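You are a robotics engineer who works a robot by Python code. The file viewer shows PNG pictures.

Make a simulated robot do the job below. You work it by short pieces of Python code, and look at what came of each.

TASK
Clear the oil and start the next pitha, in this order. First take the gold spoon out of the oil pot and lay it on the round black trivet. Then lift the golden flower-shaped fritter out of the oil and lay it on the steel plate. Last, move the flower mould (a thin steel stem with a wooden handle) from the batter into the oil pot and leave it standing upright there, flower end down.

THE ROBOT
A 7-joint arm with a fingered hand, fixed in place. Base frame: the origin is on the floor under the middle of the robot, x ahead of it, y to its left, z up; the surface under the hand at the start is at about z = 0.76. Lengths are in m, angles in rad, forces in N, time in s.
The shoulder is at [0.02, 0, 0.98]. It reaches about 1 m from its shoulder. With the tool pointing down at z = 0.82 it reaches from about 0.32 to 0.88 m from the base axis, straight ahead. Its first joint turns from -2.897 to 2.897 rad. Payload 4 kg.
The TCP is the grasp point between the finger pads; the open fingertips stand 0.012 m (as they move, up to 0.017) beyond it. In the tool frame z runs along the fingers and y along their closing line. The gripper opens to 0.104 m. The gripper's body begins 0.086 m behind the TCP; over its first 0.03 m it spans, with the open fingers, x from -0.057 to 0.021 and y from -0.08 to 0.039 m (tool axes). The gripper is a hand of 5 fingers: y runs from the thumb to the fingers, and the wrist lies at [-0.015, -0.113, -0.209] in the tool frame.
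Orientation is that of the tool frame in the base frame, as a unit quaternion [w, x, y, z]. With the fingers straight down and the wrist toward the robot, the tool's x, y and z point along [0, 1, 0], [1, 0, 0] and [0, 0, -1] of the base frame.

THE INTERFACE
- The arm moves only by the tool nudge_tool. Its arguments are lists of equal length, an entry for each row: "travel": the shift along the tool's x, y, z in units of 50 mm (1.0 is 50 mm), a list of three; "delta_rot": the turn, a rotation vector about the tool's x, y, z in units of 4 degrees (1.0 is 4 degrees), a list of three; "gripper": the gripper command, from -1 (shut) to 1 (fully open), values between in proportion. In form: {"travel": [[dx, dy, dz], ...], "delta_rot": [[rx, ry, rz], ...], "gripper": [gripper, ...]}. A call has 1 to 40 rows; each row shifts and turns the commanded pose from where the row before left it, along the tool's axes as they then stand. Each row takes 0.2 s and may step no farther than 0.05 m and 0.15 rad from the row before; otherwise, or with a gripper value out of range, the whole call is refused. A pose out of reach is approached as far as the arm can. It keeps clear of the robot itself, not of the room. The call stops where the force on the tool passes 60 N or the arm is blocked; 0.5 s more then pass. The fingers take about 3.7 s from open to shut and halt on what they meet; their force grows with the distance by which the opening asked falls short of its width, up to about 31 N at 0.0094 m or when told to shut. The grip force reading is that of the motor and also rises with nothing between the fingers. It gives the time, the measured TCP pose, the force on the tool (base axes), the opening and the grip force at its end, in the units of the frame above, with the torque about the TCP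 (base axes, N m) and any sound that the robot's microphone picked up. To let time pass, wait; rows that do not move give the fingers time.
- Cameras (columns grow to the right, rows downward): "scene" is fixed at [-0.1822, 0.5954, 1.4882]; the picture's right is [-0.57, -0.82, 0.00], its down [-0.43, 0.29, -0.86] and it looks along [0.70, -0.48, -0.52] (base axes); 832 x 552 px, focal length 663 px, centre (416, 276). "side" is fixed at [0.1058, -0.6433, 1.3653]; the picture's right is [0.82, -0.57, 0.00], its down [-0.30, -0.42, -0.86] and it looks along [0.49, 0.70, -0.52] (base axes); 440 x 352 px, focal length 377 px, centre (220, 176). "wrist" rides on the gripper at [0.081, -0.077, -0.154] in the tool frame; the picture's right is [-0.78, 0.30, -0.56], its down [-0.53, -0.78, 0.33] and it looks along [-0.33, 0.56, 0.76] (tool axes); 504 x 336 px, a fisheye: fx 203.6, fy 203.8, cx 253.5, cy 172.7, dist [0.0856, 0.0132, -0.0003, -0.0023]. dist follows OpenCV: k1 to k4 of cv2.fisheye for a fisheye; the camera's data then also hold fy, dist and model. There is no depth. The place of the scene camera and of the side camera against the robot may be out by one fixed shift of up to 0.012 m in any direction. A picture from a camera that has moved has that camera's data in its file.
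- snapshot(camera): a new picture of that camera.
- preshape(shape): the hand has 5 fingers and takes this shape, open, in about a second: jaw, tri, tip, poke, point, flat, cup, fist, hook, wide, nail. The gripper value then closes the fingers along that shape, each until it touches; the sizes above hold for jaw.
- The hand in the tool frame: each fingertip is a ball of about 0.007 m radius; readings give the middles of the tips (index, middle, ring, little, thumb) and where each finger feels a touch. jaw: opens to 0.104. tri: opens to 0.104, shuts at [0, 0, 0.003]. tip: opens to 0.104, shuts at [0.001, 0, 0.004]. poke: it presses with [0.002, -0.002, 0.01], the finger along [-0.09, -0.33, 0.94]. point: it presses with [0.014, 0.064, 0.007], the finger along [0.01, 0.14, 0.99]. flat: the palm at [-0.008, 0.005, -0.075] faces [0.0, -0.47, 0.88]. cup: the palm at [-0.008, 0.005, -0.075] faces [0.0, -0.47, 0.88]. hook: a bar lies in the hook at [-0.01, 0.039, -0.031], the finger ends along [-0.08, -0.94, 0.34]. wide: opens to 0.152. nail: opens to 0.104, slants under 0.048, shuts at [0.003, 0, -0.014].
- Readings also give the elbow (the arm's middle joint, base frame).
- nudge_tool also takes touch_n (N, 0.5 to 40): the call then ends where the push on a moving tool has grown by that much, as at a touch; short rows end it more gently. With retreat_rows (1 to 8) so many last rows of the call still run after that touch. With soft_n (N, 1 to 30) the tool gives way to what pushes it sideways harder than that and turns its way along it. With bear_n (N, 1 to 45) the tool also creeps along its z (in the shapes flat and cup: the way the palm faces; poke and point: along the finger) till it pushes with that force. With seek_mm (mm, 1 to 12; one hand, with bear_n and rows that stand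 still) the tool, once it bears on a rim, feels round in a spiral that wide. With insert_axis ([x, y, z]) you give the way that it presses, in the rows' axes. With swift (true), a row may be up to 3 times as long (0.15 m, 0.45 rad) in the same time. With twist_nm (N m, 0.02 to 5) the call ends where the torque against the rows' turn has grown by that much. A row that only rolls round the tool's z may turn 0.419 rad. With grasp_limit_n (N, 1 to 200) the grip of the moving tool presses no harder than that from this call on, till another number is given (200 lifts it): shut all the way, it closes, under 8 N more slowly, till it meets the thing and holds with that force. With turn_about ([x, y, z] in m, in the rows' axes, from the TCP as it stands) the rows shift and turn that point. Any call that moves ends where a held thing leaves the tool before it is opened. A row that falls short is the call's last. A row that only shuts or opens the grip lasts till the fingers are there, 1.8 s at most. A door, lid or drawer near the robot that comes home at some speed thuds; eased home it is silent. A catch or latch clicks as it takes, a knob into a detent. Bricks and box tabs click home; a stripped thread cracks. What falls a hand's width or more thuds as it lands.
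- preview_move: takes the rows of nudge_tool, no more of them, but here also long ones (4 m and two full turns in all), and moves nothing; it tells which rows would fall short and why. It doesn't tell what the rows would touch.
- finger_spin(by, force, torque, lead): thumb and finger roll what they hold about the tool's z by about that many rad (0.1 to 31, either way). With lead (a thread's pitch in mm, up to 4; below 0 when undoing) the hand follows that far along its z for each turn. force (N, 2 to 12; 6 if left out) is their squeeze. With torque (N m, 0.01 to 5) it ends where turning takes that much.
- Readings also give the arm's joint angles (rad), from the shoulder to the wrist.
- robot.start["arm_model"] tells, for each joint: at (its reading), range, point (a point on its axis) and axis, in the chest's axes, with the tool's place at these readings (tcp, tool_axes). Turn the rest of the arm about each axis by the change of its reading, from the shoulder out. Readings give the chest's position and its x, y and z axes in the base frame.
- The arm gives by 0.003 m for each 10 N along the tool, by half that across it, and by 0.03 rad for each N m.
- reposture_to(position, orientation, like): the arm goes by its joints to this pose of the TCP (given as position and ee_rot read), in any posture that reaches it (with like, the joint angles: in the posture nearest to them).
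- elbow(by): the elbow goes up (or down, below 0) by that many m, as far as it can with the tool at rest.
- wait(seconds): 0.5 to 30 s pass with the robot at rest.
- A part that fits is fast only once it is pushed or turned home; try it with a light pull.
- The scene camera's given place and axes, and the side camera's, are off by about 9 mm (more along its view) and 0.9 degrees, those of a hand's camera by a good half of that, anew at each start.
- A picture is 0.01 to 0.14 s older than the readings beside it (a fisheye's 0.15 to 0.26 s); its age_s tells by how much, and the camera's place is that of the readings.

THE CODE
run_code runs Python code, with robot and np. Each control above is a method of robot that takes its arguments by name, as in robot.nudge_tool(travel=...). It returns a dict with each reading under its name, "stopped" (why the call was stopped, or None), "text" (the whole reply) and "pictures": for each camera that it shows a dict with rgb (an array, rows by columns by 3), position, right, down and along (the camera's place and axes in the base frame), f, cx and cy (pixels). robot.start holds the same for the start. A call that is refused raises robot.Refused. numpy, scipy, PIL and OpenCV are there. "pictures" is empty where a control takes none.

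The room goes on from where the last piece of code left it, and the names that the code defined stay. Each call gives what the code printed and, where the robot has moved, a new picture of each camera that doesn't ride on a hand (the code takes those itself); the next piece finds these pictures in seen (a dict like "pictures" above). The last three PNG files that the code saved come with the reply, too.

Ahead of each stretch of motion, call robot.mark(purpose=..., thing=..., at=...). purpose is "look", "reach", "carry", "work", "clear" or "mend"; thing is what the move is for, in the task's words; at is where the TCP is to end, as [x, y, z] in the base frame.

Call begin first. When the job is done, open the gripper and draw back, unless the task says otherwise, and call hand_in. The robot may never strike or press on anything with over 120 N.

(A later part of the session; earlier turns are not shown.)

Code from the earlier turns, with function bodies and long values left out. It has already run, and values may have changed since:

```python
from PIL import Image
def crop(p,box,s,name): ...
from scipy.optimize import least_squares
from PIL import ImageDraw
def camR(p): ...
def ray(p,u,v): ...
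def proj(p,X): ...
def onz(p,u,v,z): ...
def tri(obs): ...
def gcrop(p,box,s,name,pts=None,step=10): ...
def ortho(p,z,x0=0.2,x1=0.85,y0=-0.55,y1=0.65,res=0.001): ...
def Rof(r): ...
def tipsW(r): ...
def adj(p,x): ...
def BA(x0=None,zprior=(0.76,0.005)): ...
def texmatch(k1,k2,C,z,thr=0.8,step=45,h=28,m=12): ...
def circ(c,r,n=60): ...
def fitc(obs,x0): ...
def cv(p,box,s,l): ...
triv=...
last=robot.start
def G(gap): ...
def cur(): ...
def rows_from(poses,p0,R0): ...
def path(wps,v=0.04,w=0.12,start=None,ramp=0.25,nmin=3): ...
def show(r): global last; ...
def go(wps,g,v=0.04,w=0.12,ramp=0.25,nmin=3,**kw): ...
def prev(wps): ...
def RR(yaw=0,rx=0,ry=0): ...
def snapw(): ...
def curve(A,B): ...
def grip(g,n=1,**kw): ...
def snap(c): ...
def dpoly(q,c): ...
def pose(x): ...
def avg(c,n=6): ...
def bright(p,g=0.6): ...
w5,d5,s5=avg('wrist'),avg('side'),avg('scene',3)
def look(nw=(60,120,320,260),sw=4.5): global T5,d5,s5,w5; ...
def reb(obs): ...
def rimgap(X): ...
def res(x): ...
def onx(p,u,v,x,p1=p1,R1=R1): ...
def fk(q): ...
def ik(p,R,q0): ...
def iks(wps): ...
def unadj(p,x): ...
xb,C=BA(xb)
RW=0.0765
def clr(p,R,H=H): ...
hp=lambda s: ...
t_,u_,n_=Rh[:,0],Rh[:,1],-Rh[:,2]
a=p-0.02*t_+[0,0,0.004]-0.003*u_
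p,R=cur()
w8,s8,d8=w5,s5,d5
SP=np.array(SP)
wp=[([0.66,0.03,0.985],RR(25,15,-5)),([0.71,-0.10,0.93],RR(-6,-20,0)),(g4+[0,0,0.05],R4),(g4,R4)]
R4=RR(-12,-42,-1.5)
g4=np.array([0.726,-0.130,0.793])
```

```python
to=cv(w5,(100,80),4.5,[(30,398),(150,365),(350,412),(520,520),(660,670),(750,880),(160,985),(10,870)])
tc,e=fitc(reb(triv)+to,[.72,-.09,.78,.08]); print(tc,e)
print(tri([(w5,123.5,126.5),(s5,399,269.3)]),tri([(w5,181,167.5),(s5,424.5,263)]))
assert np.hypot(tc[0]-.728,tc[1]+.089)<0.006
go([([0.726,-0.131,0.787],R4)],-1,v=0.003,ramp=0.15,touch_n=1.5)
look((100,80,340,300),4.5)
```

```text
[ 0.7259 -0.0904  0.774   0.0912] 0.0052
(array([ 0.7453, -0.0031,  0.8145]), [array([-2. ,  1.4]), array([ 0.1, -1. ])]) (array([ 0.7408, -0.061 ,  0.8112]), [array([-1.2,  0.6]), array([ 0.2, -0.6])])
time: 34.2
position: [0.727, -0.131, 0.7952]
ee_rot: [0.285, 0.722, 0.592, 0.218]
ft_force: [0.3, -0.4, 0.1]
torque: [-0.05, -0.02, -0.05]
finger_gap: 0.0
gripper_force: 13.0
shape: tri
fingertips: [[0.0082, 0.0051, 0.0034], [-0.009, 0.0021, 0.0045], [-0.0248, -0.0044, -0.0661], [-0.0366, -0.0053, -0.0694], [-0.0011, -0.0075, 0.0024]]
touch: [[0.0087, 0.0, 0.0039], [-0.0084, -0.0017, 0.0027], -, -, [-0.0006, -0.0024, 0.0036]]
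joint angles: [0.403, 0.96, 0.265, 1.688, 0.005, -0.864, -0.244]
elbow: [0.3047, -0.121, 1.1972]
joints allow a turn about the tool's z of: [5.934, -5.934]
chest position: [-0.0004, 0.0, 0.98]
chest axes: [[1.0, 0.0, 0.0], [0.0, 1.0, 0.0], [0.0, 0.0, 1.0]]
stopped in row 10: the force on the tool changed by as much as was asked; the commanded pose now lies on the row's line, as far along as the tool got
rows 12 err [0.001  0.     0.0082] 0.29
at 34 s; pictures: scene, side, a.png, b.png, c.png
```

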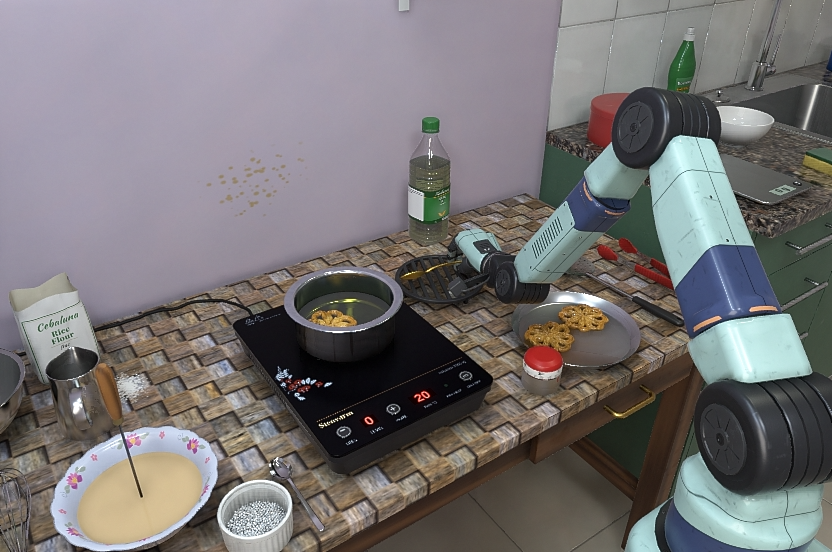

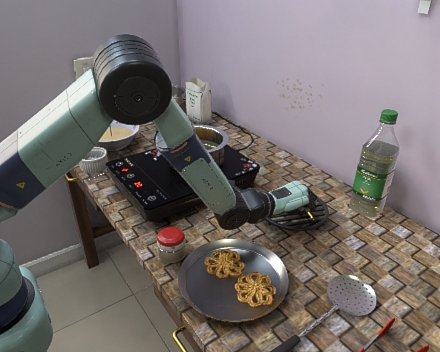

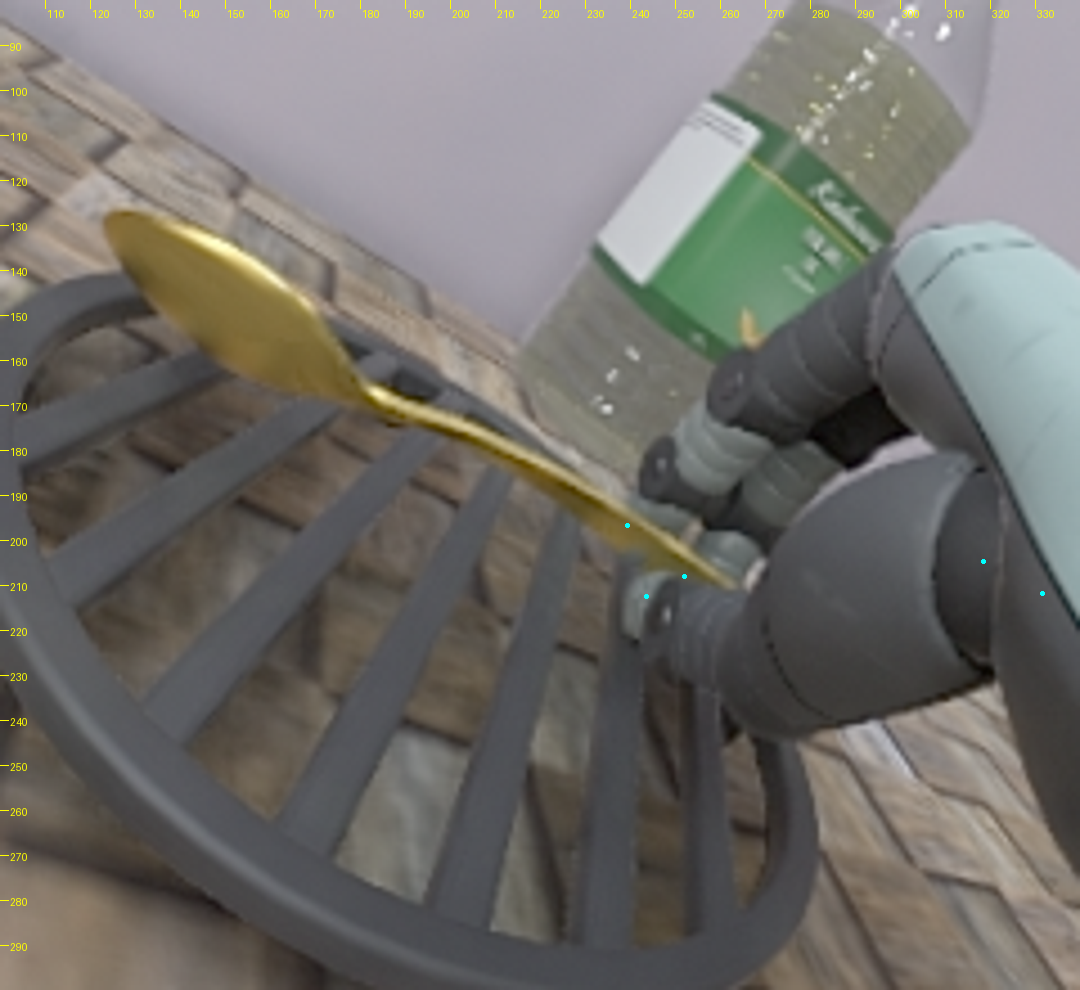

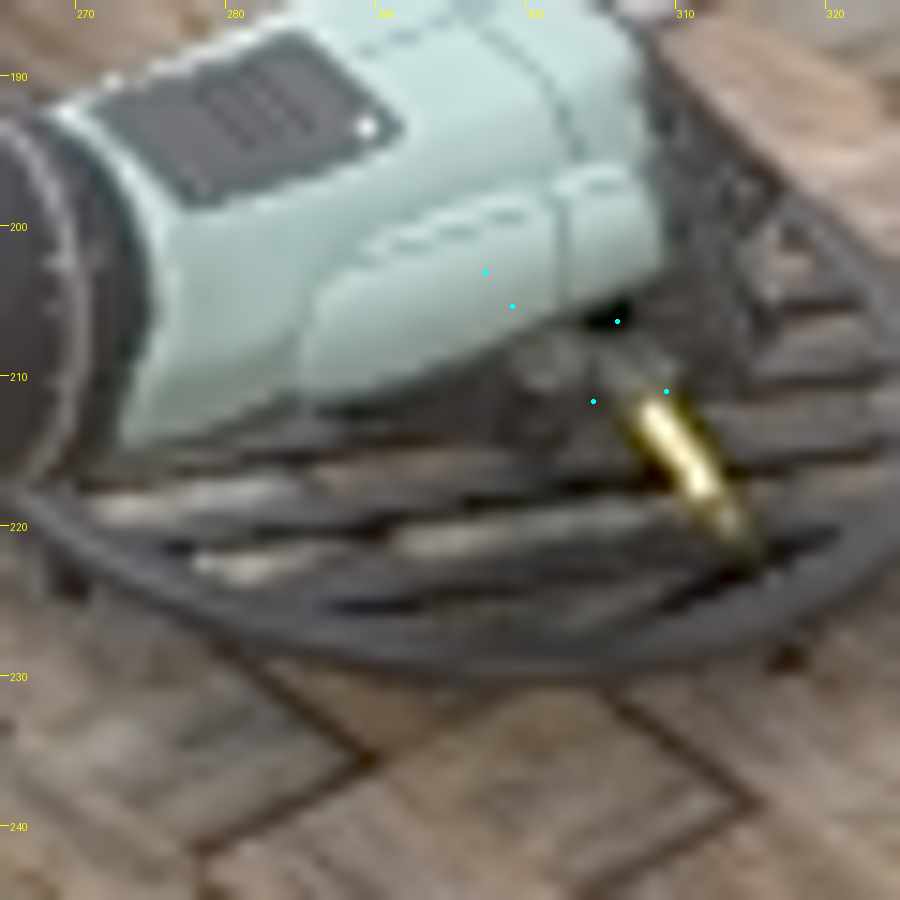

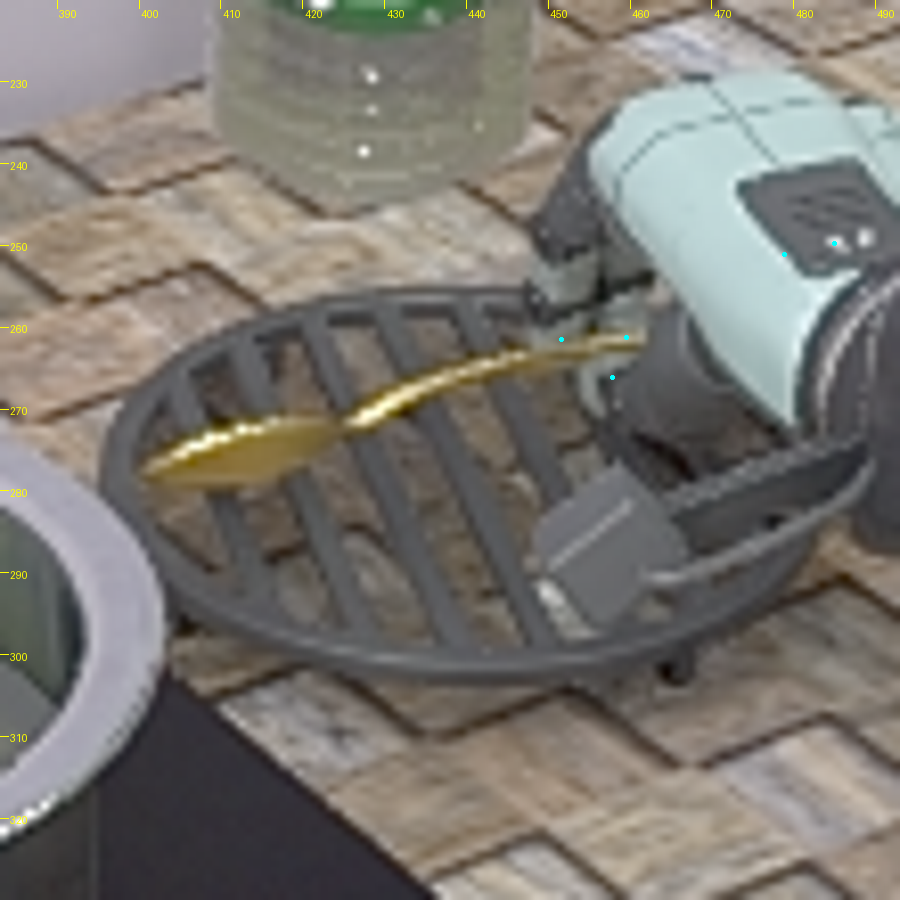

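```python
p,R=cur(); back=-RR(-12)[:,1]
robot.mark(purpose='clear',thing='gold spoon',at=(p+0.03*back+[0,0,0.03]).tolist())
ps=[p+[0,0,.002],p+[0,0,.004],p+[0,0,.006],p+[0,0,.008]+.002*back,p+[0,0,.010]+.006*back,p+[0,0,.0115]+.013*back,p+[0,0,.015]+.022*back,p+[0,0,.022]+.03*back,p+[0,0,.03]+.034*back]
tr,dr=rows_from([(a,R) for a in ps],p,R)
show(robot.nudge_tool(travel=tr,delta_rot=dr,gripper=[G(a) for a in(.004,.009,.014,.019,.024,.028,.032,.036,.04)]))
look((100,80,340,300),4.5)
```

```text
time: 36.5
position: [0.6923, -0.1252, 0.8226]
ee_rot: [0.285, 0.722, 0.593, 0.214]
ft_force: [-0.3, -0.4, -0.2]
torque: [-0.01, 0.01, 0.02]
finger_gap: 0.0401
gripper_force: 0.1
shape: tri
fingertips: [[0.0087, 0.0269, 0.0045], [-0.0089, 0.0274, 0.0036], [-0.0241, -0.0066, -0.0562], [-0.0372, -0.0087, -0.0622], [0.0, -0.0275, 0.0032]]
joint angles: [0.414, 0.846, 0.265, 1.82, 0.021, -0.883, -0.243]
elbow: [0.2794, -0.1141, 1.2346]
joints allow a turn about the tool's z of: [5.76, -5.934]
chest position: [-0.0004, 0.0, 0.98]
chest axes: [[1.0, 0.0, 0.0], [0.0, 1.0, 0.0], [0.0, 0.0, 1.0]]
at 36 s; pictures: scene, side, a.png, b.png, c.png
```

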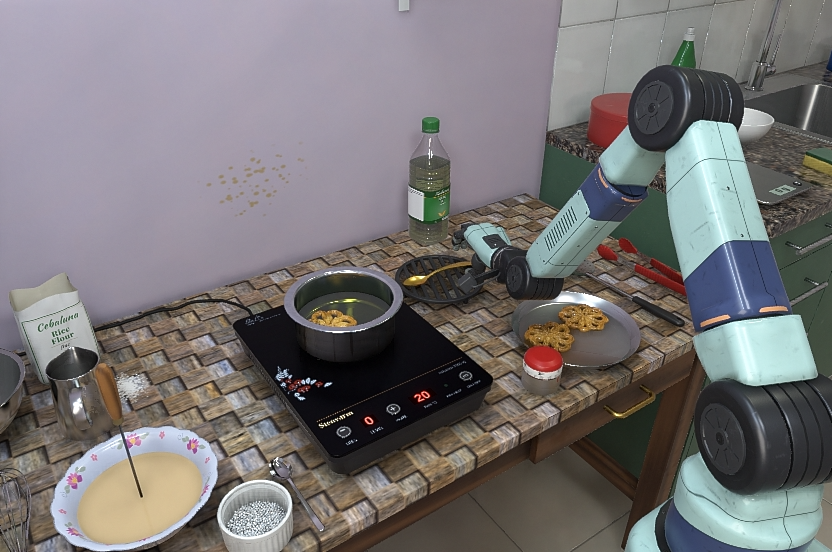

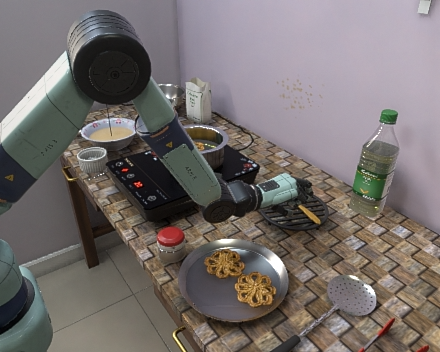

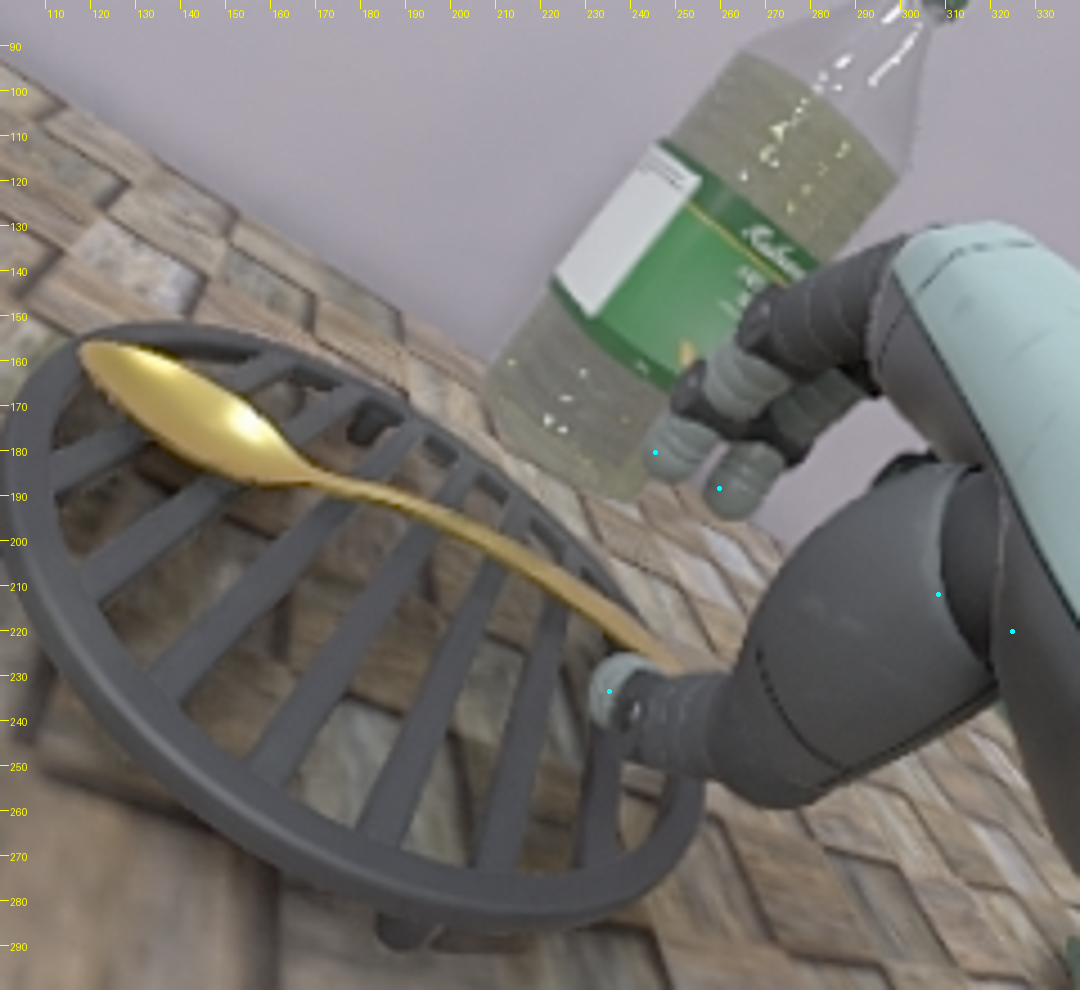

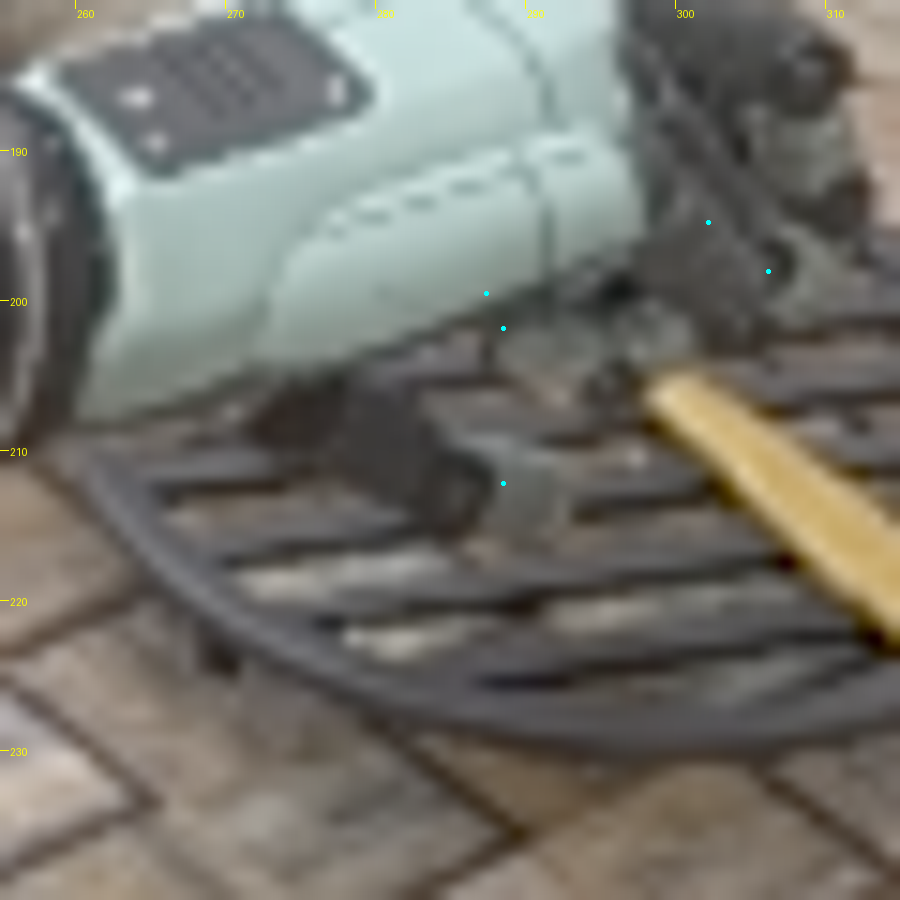

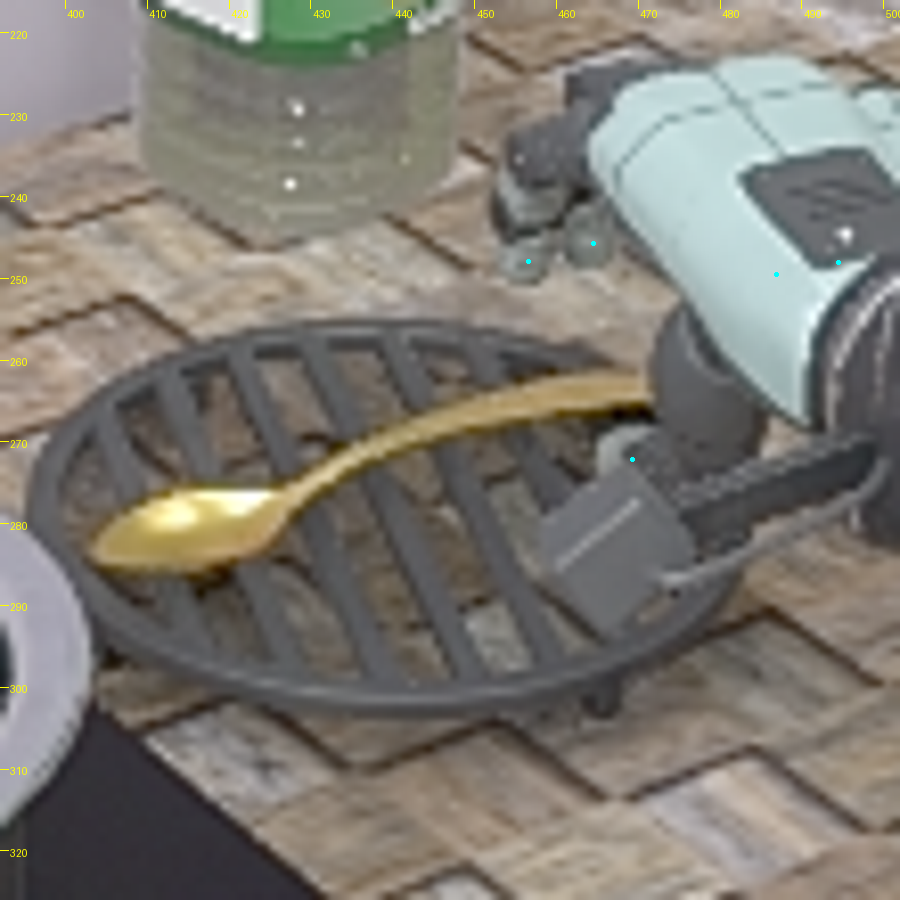

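```python
def ortho2(p,z,c,h,name,pts=None,res=0.00025):
    im=Image.fromarray(ortho(p,z,c[0]-h,c[0]+h,c[1]-h,c[1]+h,res)); d=ImageDraw.Draw(im)
    f=lambda x,y:((c[1]+h-y)/res,(c[0]+h-x)/res)
    for a in np.arange(-h,h,0.02):
        d.text(f(c[0]+a+.001,c[1]+h-.002),'- %.2f'%(c[0]+a),fill='yellow'); d.text(f(c[0]+h,c[1]+a),'| %.2f'%(c[1]+a),fill='yellow')
    for q in (pts if pts is not None else []):
        x,y=f(q[0],q[1]); r=q[3]/res if len(q)>3 else 2; d.ellipse([x-r,y-r,x+r,y+r],outline='cyan')
    im.save(name)
ro=cv(w8,(60,60),4.5,[(203,265),(265,20),(250,430),(400,585),(600,636),(800,580),(960,400),(1002,210),(955,20)])
print(fitc(ro+cv(d8,(155,100),10,[(72,395),(738,385),(400,545)]),[.6,.2,.9,.09]))
X=np.array([onz(*o,0.897)[:2] for o in ro]); s=least_squares(lambda x:np.linalg.norm(X-x[:2],axis=1)-x[2],[.6,.2,.09]); print(s.x)
PC=s.x[:2]
ortho2(w8,0.857,(0.6,0.2),0.12,'a.png',circ([*PC,0],RW))
gcrop(s5,(280,260,410,370),8,'b.png',circ([*PC,0.897],0.095))
gcrop(s8,(280,260,410,370),8,'c.png',circ([*PC,0.897],0.095))
```

```text
(array([0.6034, 0.1938, 0.897 , 0.0961]), np.float64(0.0021))
[0.60352036 0.19415686 0.09654486]
at 36 s; pictures: a.png, b.png, c.png
```

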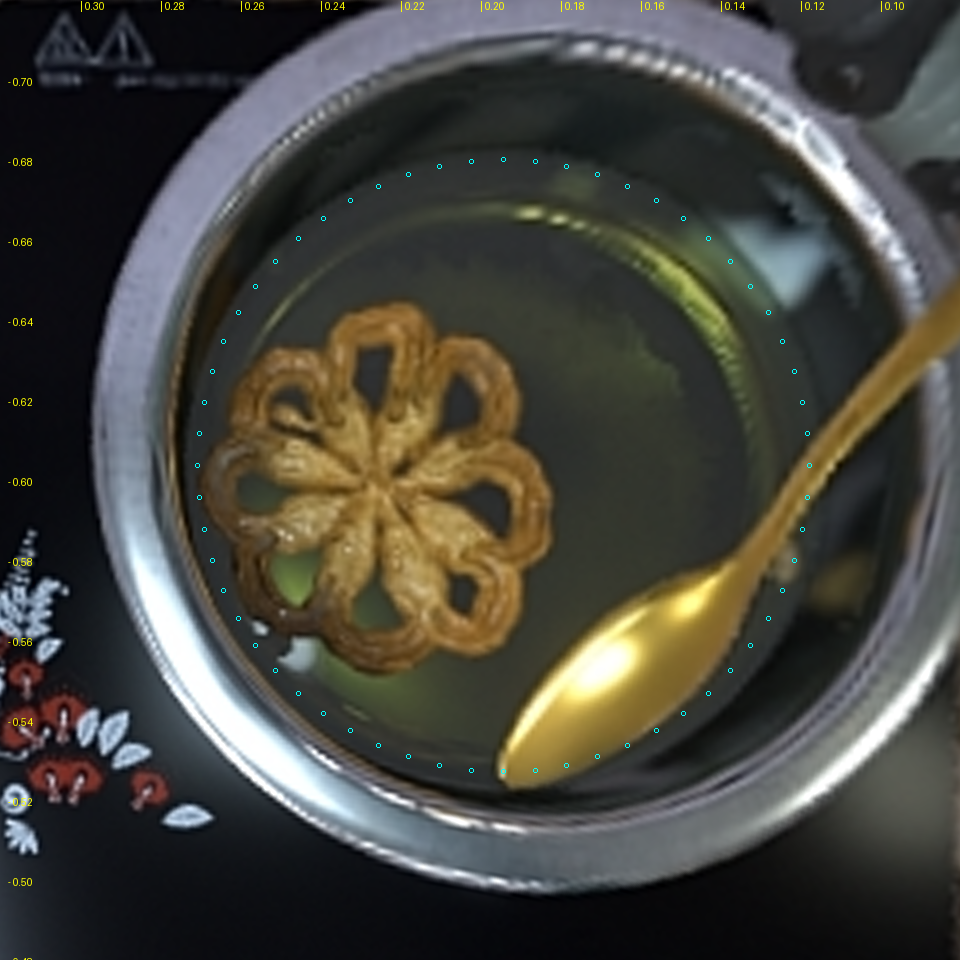

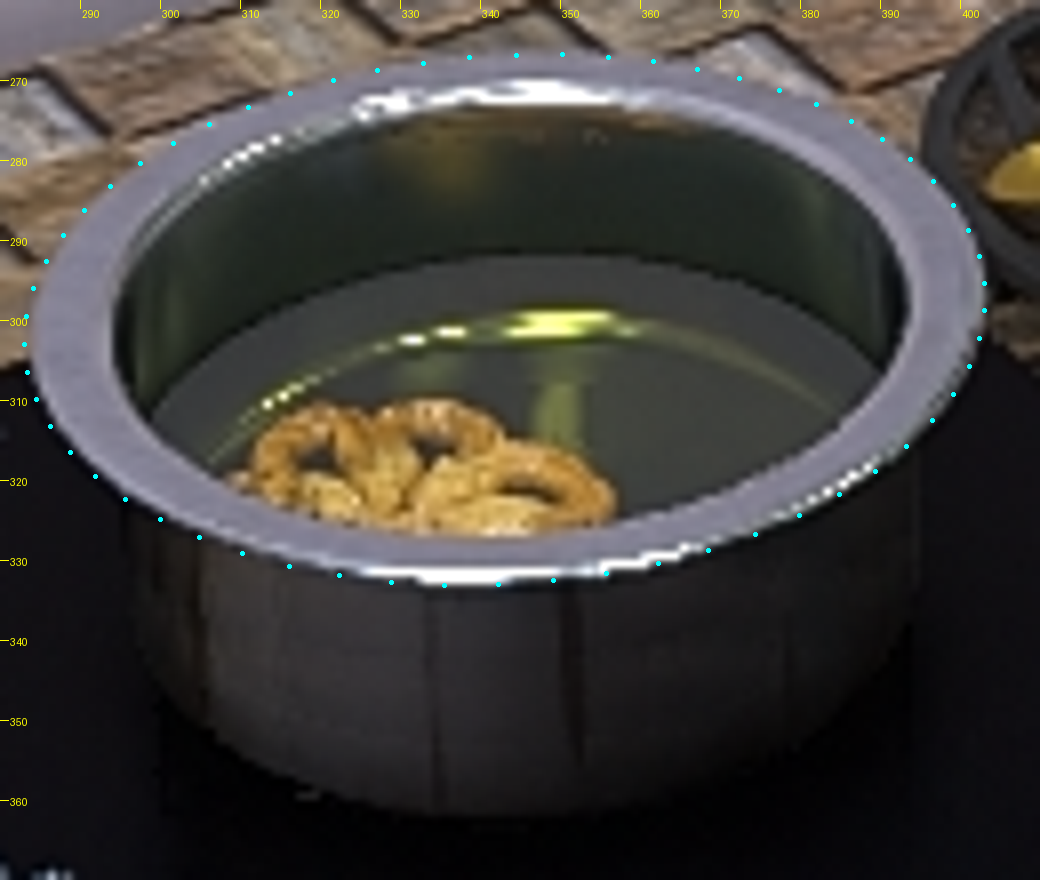

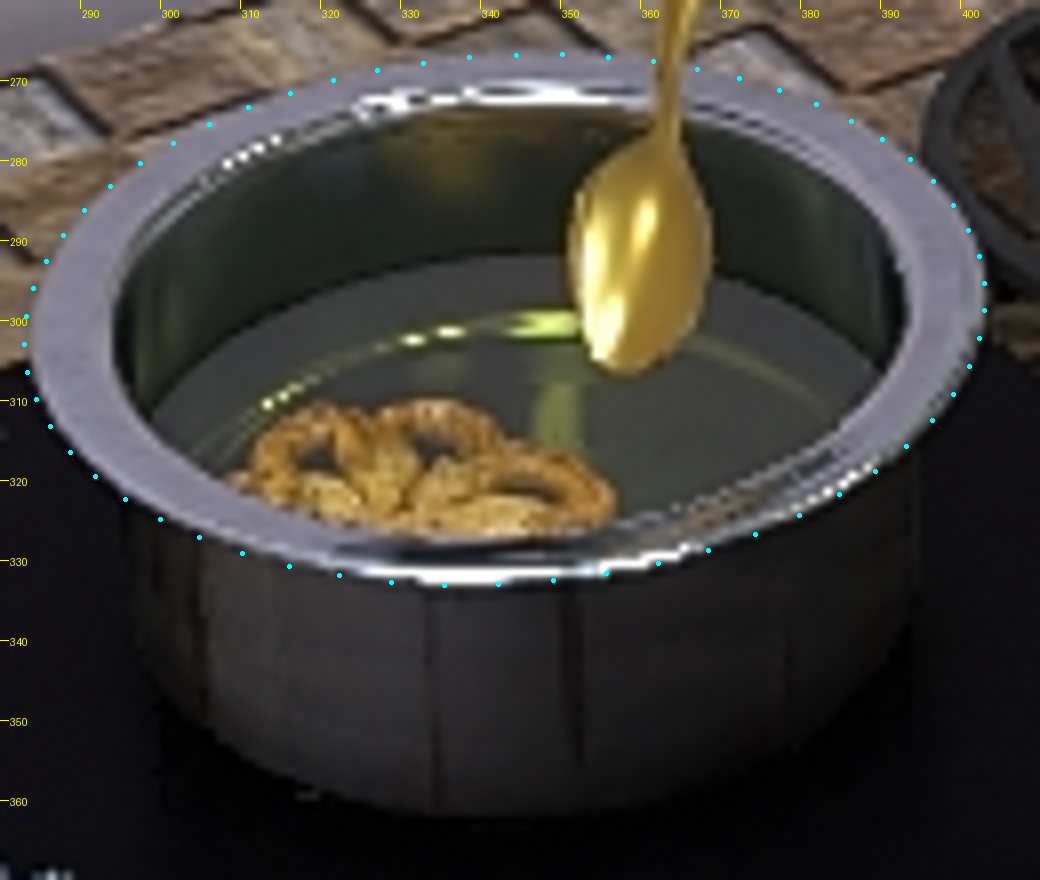

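```python
R5=RR(8); FC=np.array([0.599,0.2265]); g5=np.r_[FC-0.009*R5[:2,0],0.856]
robot.mark(purpose='reach',thing='golden flower-shaped fritter',at=g5.tolist())
p,R=cur()
wp=[(p+[-0.015,0.01,0.08],RR(-9,-30,0)),([0.625,0.09,0.985],RR(4,-5,0)),([g5[0],g5[1],0.94],R5)]
iks(wp)
go(wp,lambda u:G(0.04) if u<0.2 else G(0.098),v=0.035)
look((100,40,360,320),4)
```

```text
[ 0.44  0.58  0.29  1.82  0.06 -0.4  -0.22] 0.004 wrist [ 0.475 -0.098  1.027]
[-0.04  0.36  0.12  1.63 -0.21  0.43  0.22] 0.014 wrist [0.495 0.066 1.184]
[-0.35  0.46  0.04  1.59 -0.34  0.49  0.49] 0.006 wrist [0.49  0.187 1.149]
time: 40.6
position: [0.6022, 0.2195, 0.9419]
ee_rot: [0.004, 0.657, 0.754, 0.002]
ft_force: [-0.2, 1.0, 0.3]
torque: [0.0, 0.02, 0.04]
finger_gap: 0.0967
gripper_force: 0.0
shape: tri
fingertips: [[0.0089, 0.0559, 0.0043], [-0.0088, 0.0556, 0.0044], [-0.0241, -0.0066, -0.0562], [-0.0372, -0.0087, -0.0622], [0.0007, -0.0573, 0.0022]]
joint angles: [-0.607, 0.471, -0.302, 1.581, -0.03, 0.469, 0.265]
elbow: [0.1628, 0.0991, 1.3173]
joints allow a turn about the tool's z of: [2.094, -2.443]
chest position: [-0.0004, 0.0, 0.98]
chest axes: [[1.0, 0.0, 0.0], [0.0, 1.0, 0.0], [0.0, 0.0, 1.0]]
rows 18 err [0.0019 0.0019 0.0019] 0.53
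at 41 s; pictures: scene, side, a.png, b.png, c.png
```

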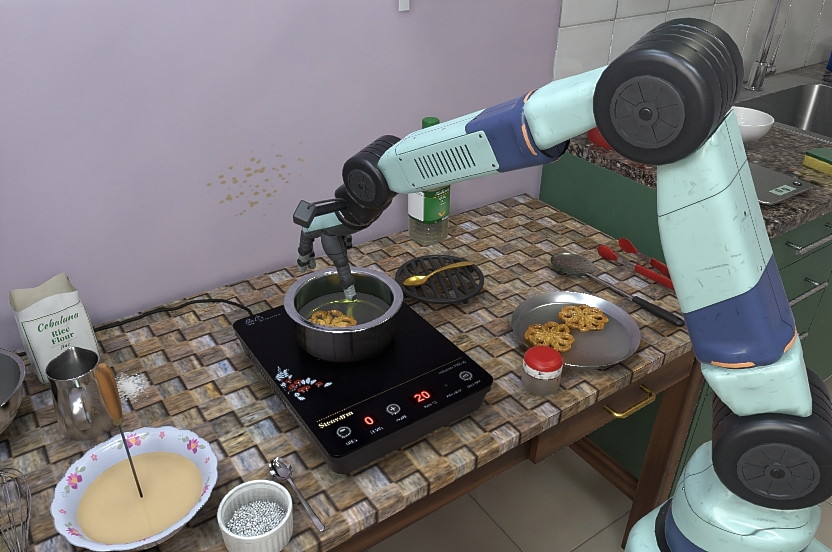

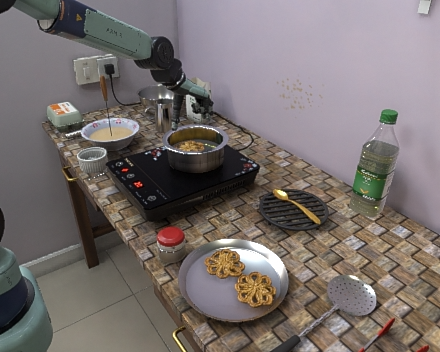

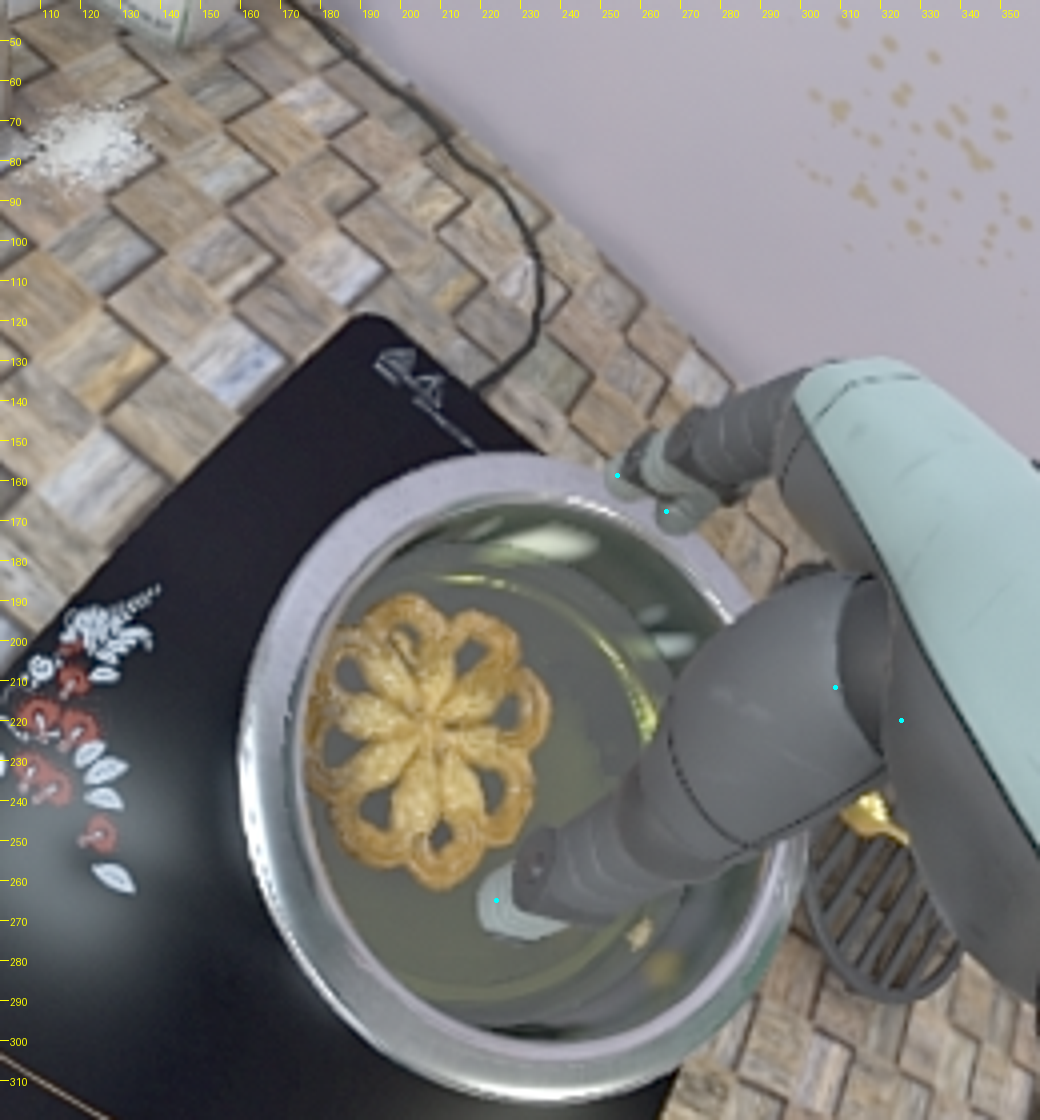

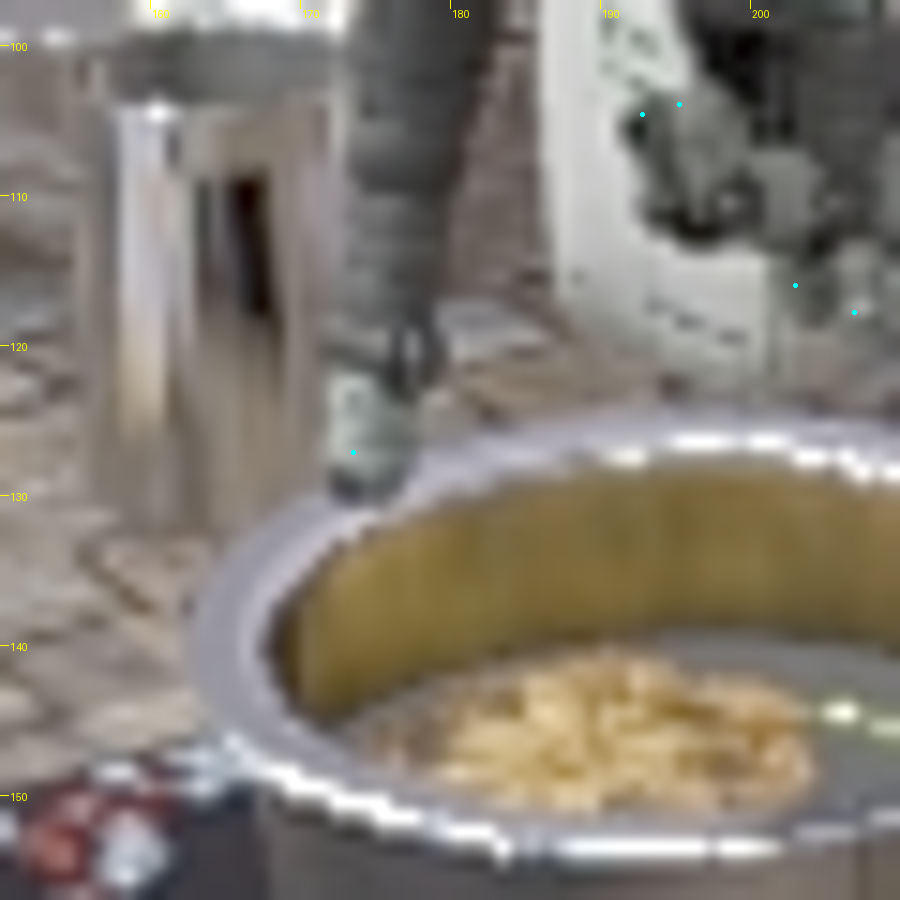

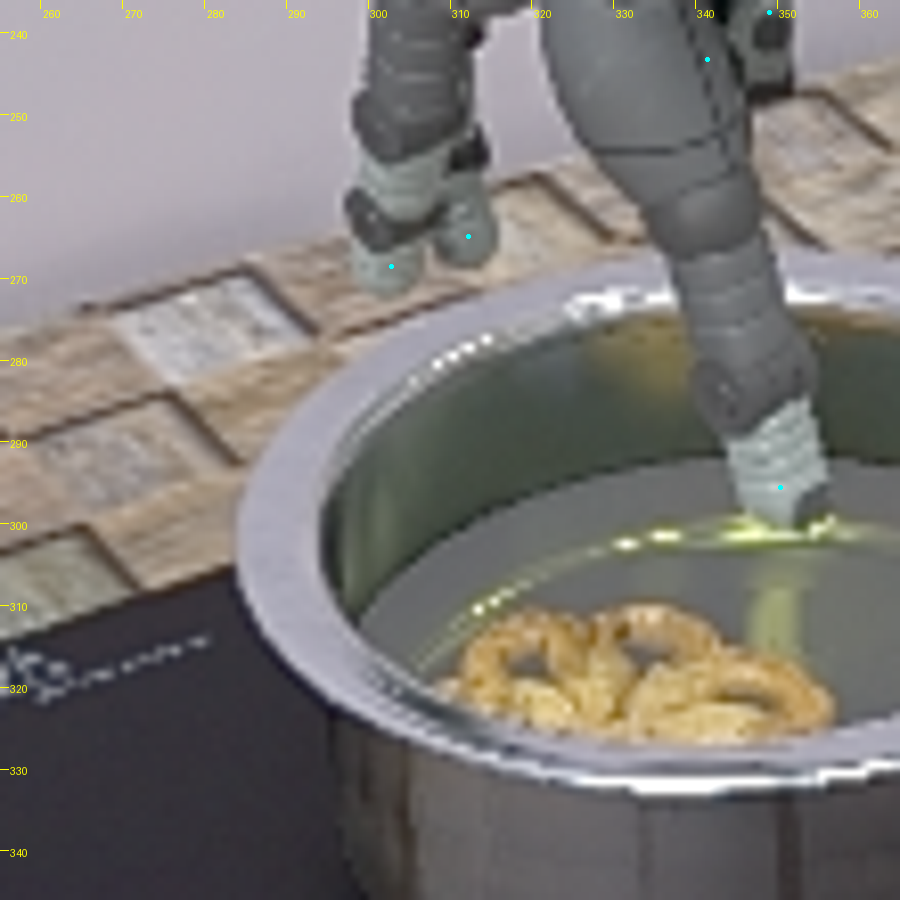

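```python
w9,s9,d9=w5,s5,d5
def o8(a,b): return (w8,*proj(w8,[0.72-b*.00025,0.32-a*.00025,0.857]))
def o9(a,b): return (w9,100+a/4,40+b/4)
print('centre',tri([o8(378,485),o9(428,735)]))
for a,b,s_ in(((375,372),(468,660),(320,316.5)),((460,405),(507,714),(333.7,315.5)),((492,508),(491,790),(346.5,320.8)),((463,595),(439,835),None),((378,607),(377,810),None),((258,492),(350,675),None)):
    print(tri([o8(*a),o9(*b)]+([(s9,*s_)] if s_ else [])))
ro9=cv(w9,(100,40),4,[(238,770),(275,610),(360,495),(490,450),(750,600),(805,880),(740,1020),(550,1103),(390,1045),(280,920)])
print(fitc(ro+ro9,[.6,.2,.9,.09]))
tp=g5+np.array(last['fingertips'])[[0,1,4]]@R5.T
ortho2(w9,0.857,(0.6,0.2),0.12,'a.png',list(circ([*PC,0],RW))+[(*a,.0075) for a in tp])
ortho2(w8,0.857,(0.6,0.2),0.12,'b.png',list(circ([*PC,0],RW))+[(*a,.0075) for a in tp])
gcrop(bright(d9),(195,240,290,315),11,'c.png')
```

```text
centre (array([0.5979, 0.2235, 0.8535]), [array([-1.2,  1.5]), array([-0.5, -1.7])])
(array([0.6251, 0.2263, 0.8596]), [array([-0.9,  0.2]), array([ 0.1, -1.7]), array([0.8, 0.1])])
(array([0.618 , 0.2051, 0.858 ]), [array([-0.5,  0.1]), array([-0.4, -1.2]), array([ 0.8, -0.1])])
(array([0.5922, 0.197 , 0.8592]), [array([-0.4,  0.4]), array([-0.2, -0.6]), array([0.1, 0. ])])
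(array([0.5709, 0.2039, 0.8573]), [array([-0.2,  0.3]), array([-0.1, -0.4])])
(array([0.5677, 0.2244, 0.8545]), [array([-0.5,  0.8]), array([-0.3, -0.9])])
(array([0.5962, 0.2546, 0.8579]), [array([-0.6,  0.8]), array([-0.2, -0.9])])
(array([0.6012, 0.1944, 0.9042, 0.0927]), np.float64(0.0031))
at 41 s; pictures: a.png, b.png, c.png
```

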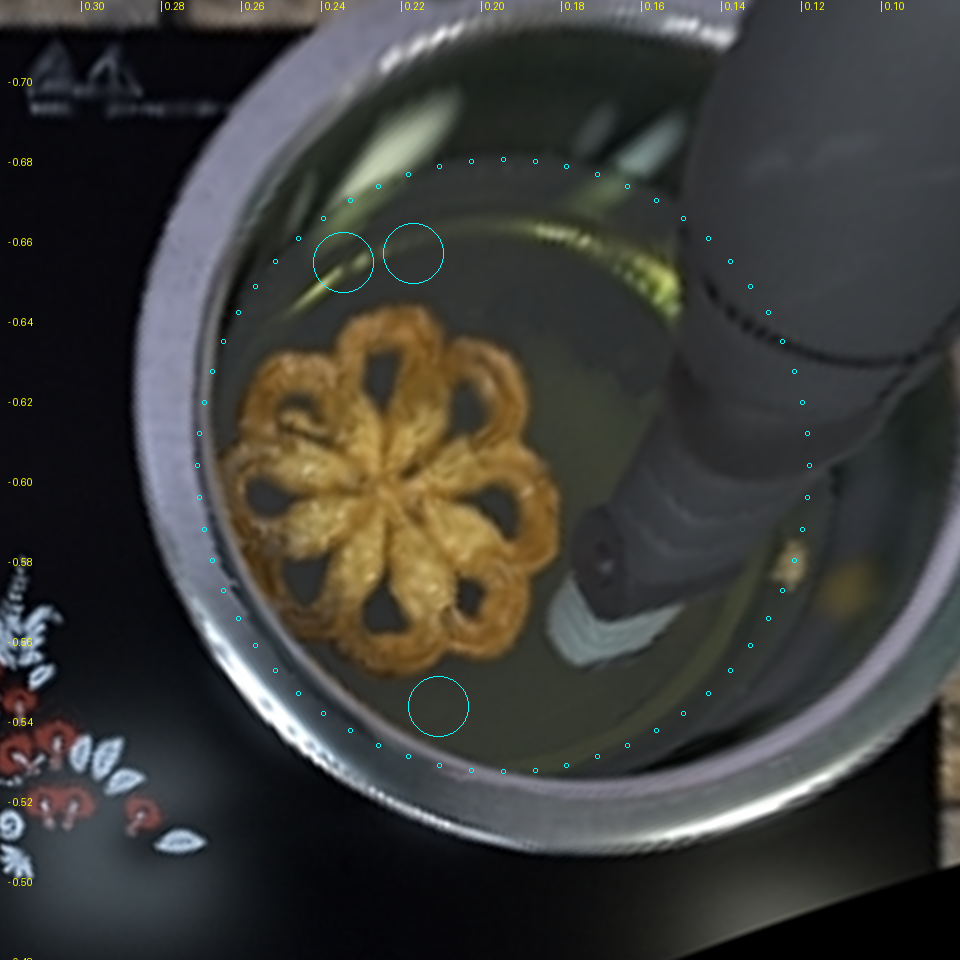

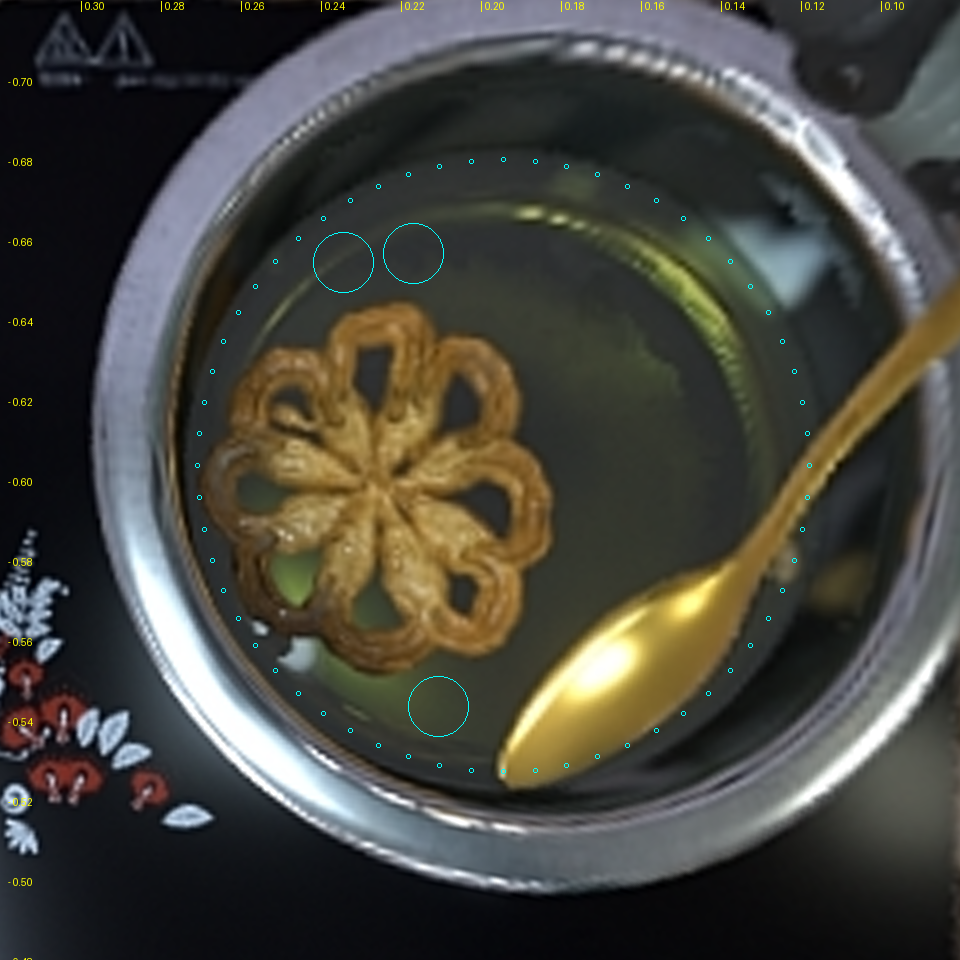

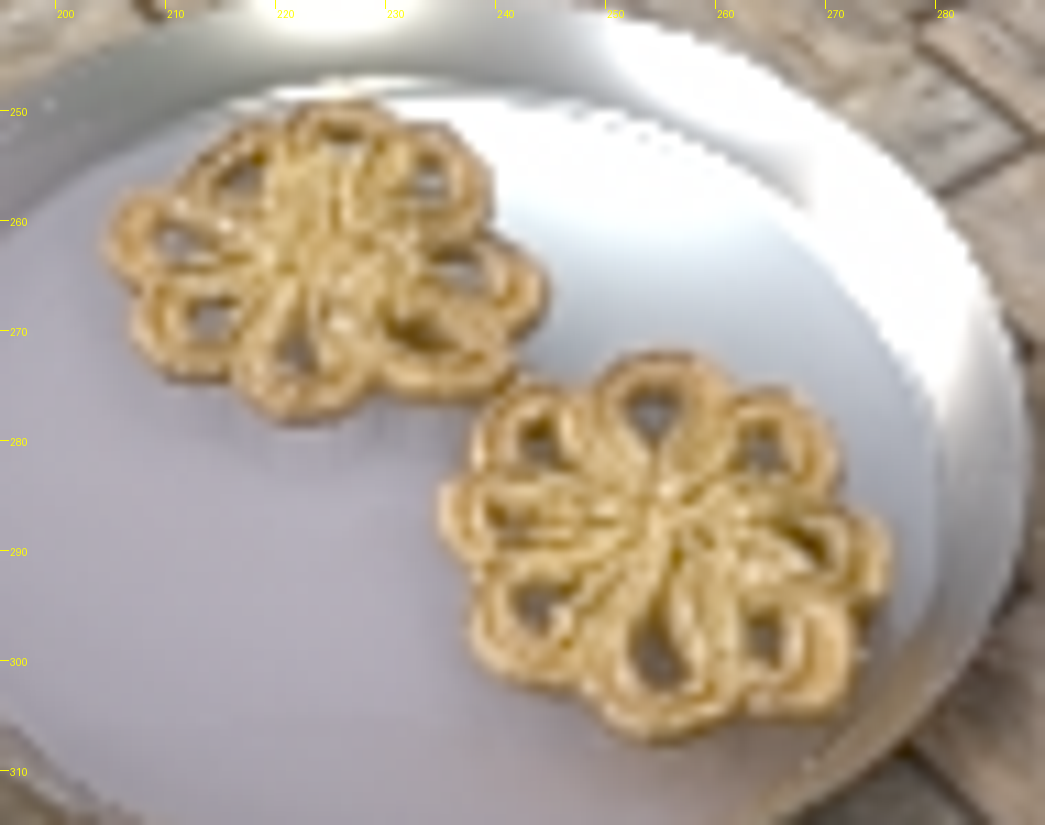

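```python
R5=RR(8,-2,0); g5=np.array([0.5982,0.2158,0.8535])
robot.mark(purpose='reach',thing='golden flower-shaped fritter',at=g5.tolist())
go([(g5+[0.0005,-0.002,0.055],R5),(g5+[0,-0.001,0.02],R5),(g5,R5)],G(0.098),v=0.005,ramp=0.12,touch_n=2.5)
look((150,110,330,310),5.5)
```

```text
time: 45.2
position: [0.5974, 0.216, 0.8521]
ee_rot: [0.01, 0.655, 0.756, 0.013]
ft_force: [0.0, -0.5, 0.3]
torque: [-0.02, -0.01, -0.02]
finger_gap: 0.0967
gripper_force: 0.1
shape: tri
fingertips: [[0.0089, 0.0559, 0.0043], [-0.0088, 0.0556, 0.0044], [-0.0241, -0.0066, -0.0562], [-0.0372, -0.0087, -0.0622], [0.0007, -0.0573, 0.0022]]
joint angles: [-0.602, 0.581, -0.295, 1.7, -0.019, 0.22, 0.283]
elbow: [0.1904, 0.1202, 1.3003]
joints allow a turn about the tool's z of: [2.618, -2.967]
chest position: [-0.0004, 0.0, 0.98]
chest axes: [[1.0, 0.0, 0.0], [0.0, 1.0, 0.0], [0.0, 0.0, 1.0]]
rows 21 err [-0.0008  0.0002 -0.0014] 0.25
at 45 s; pictures: scene, side, a.png, b.png, c.png
```

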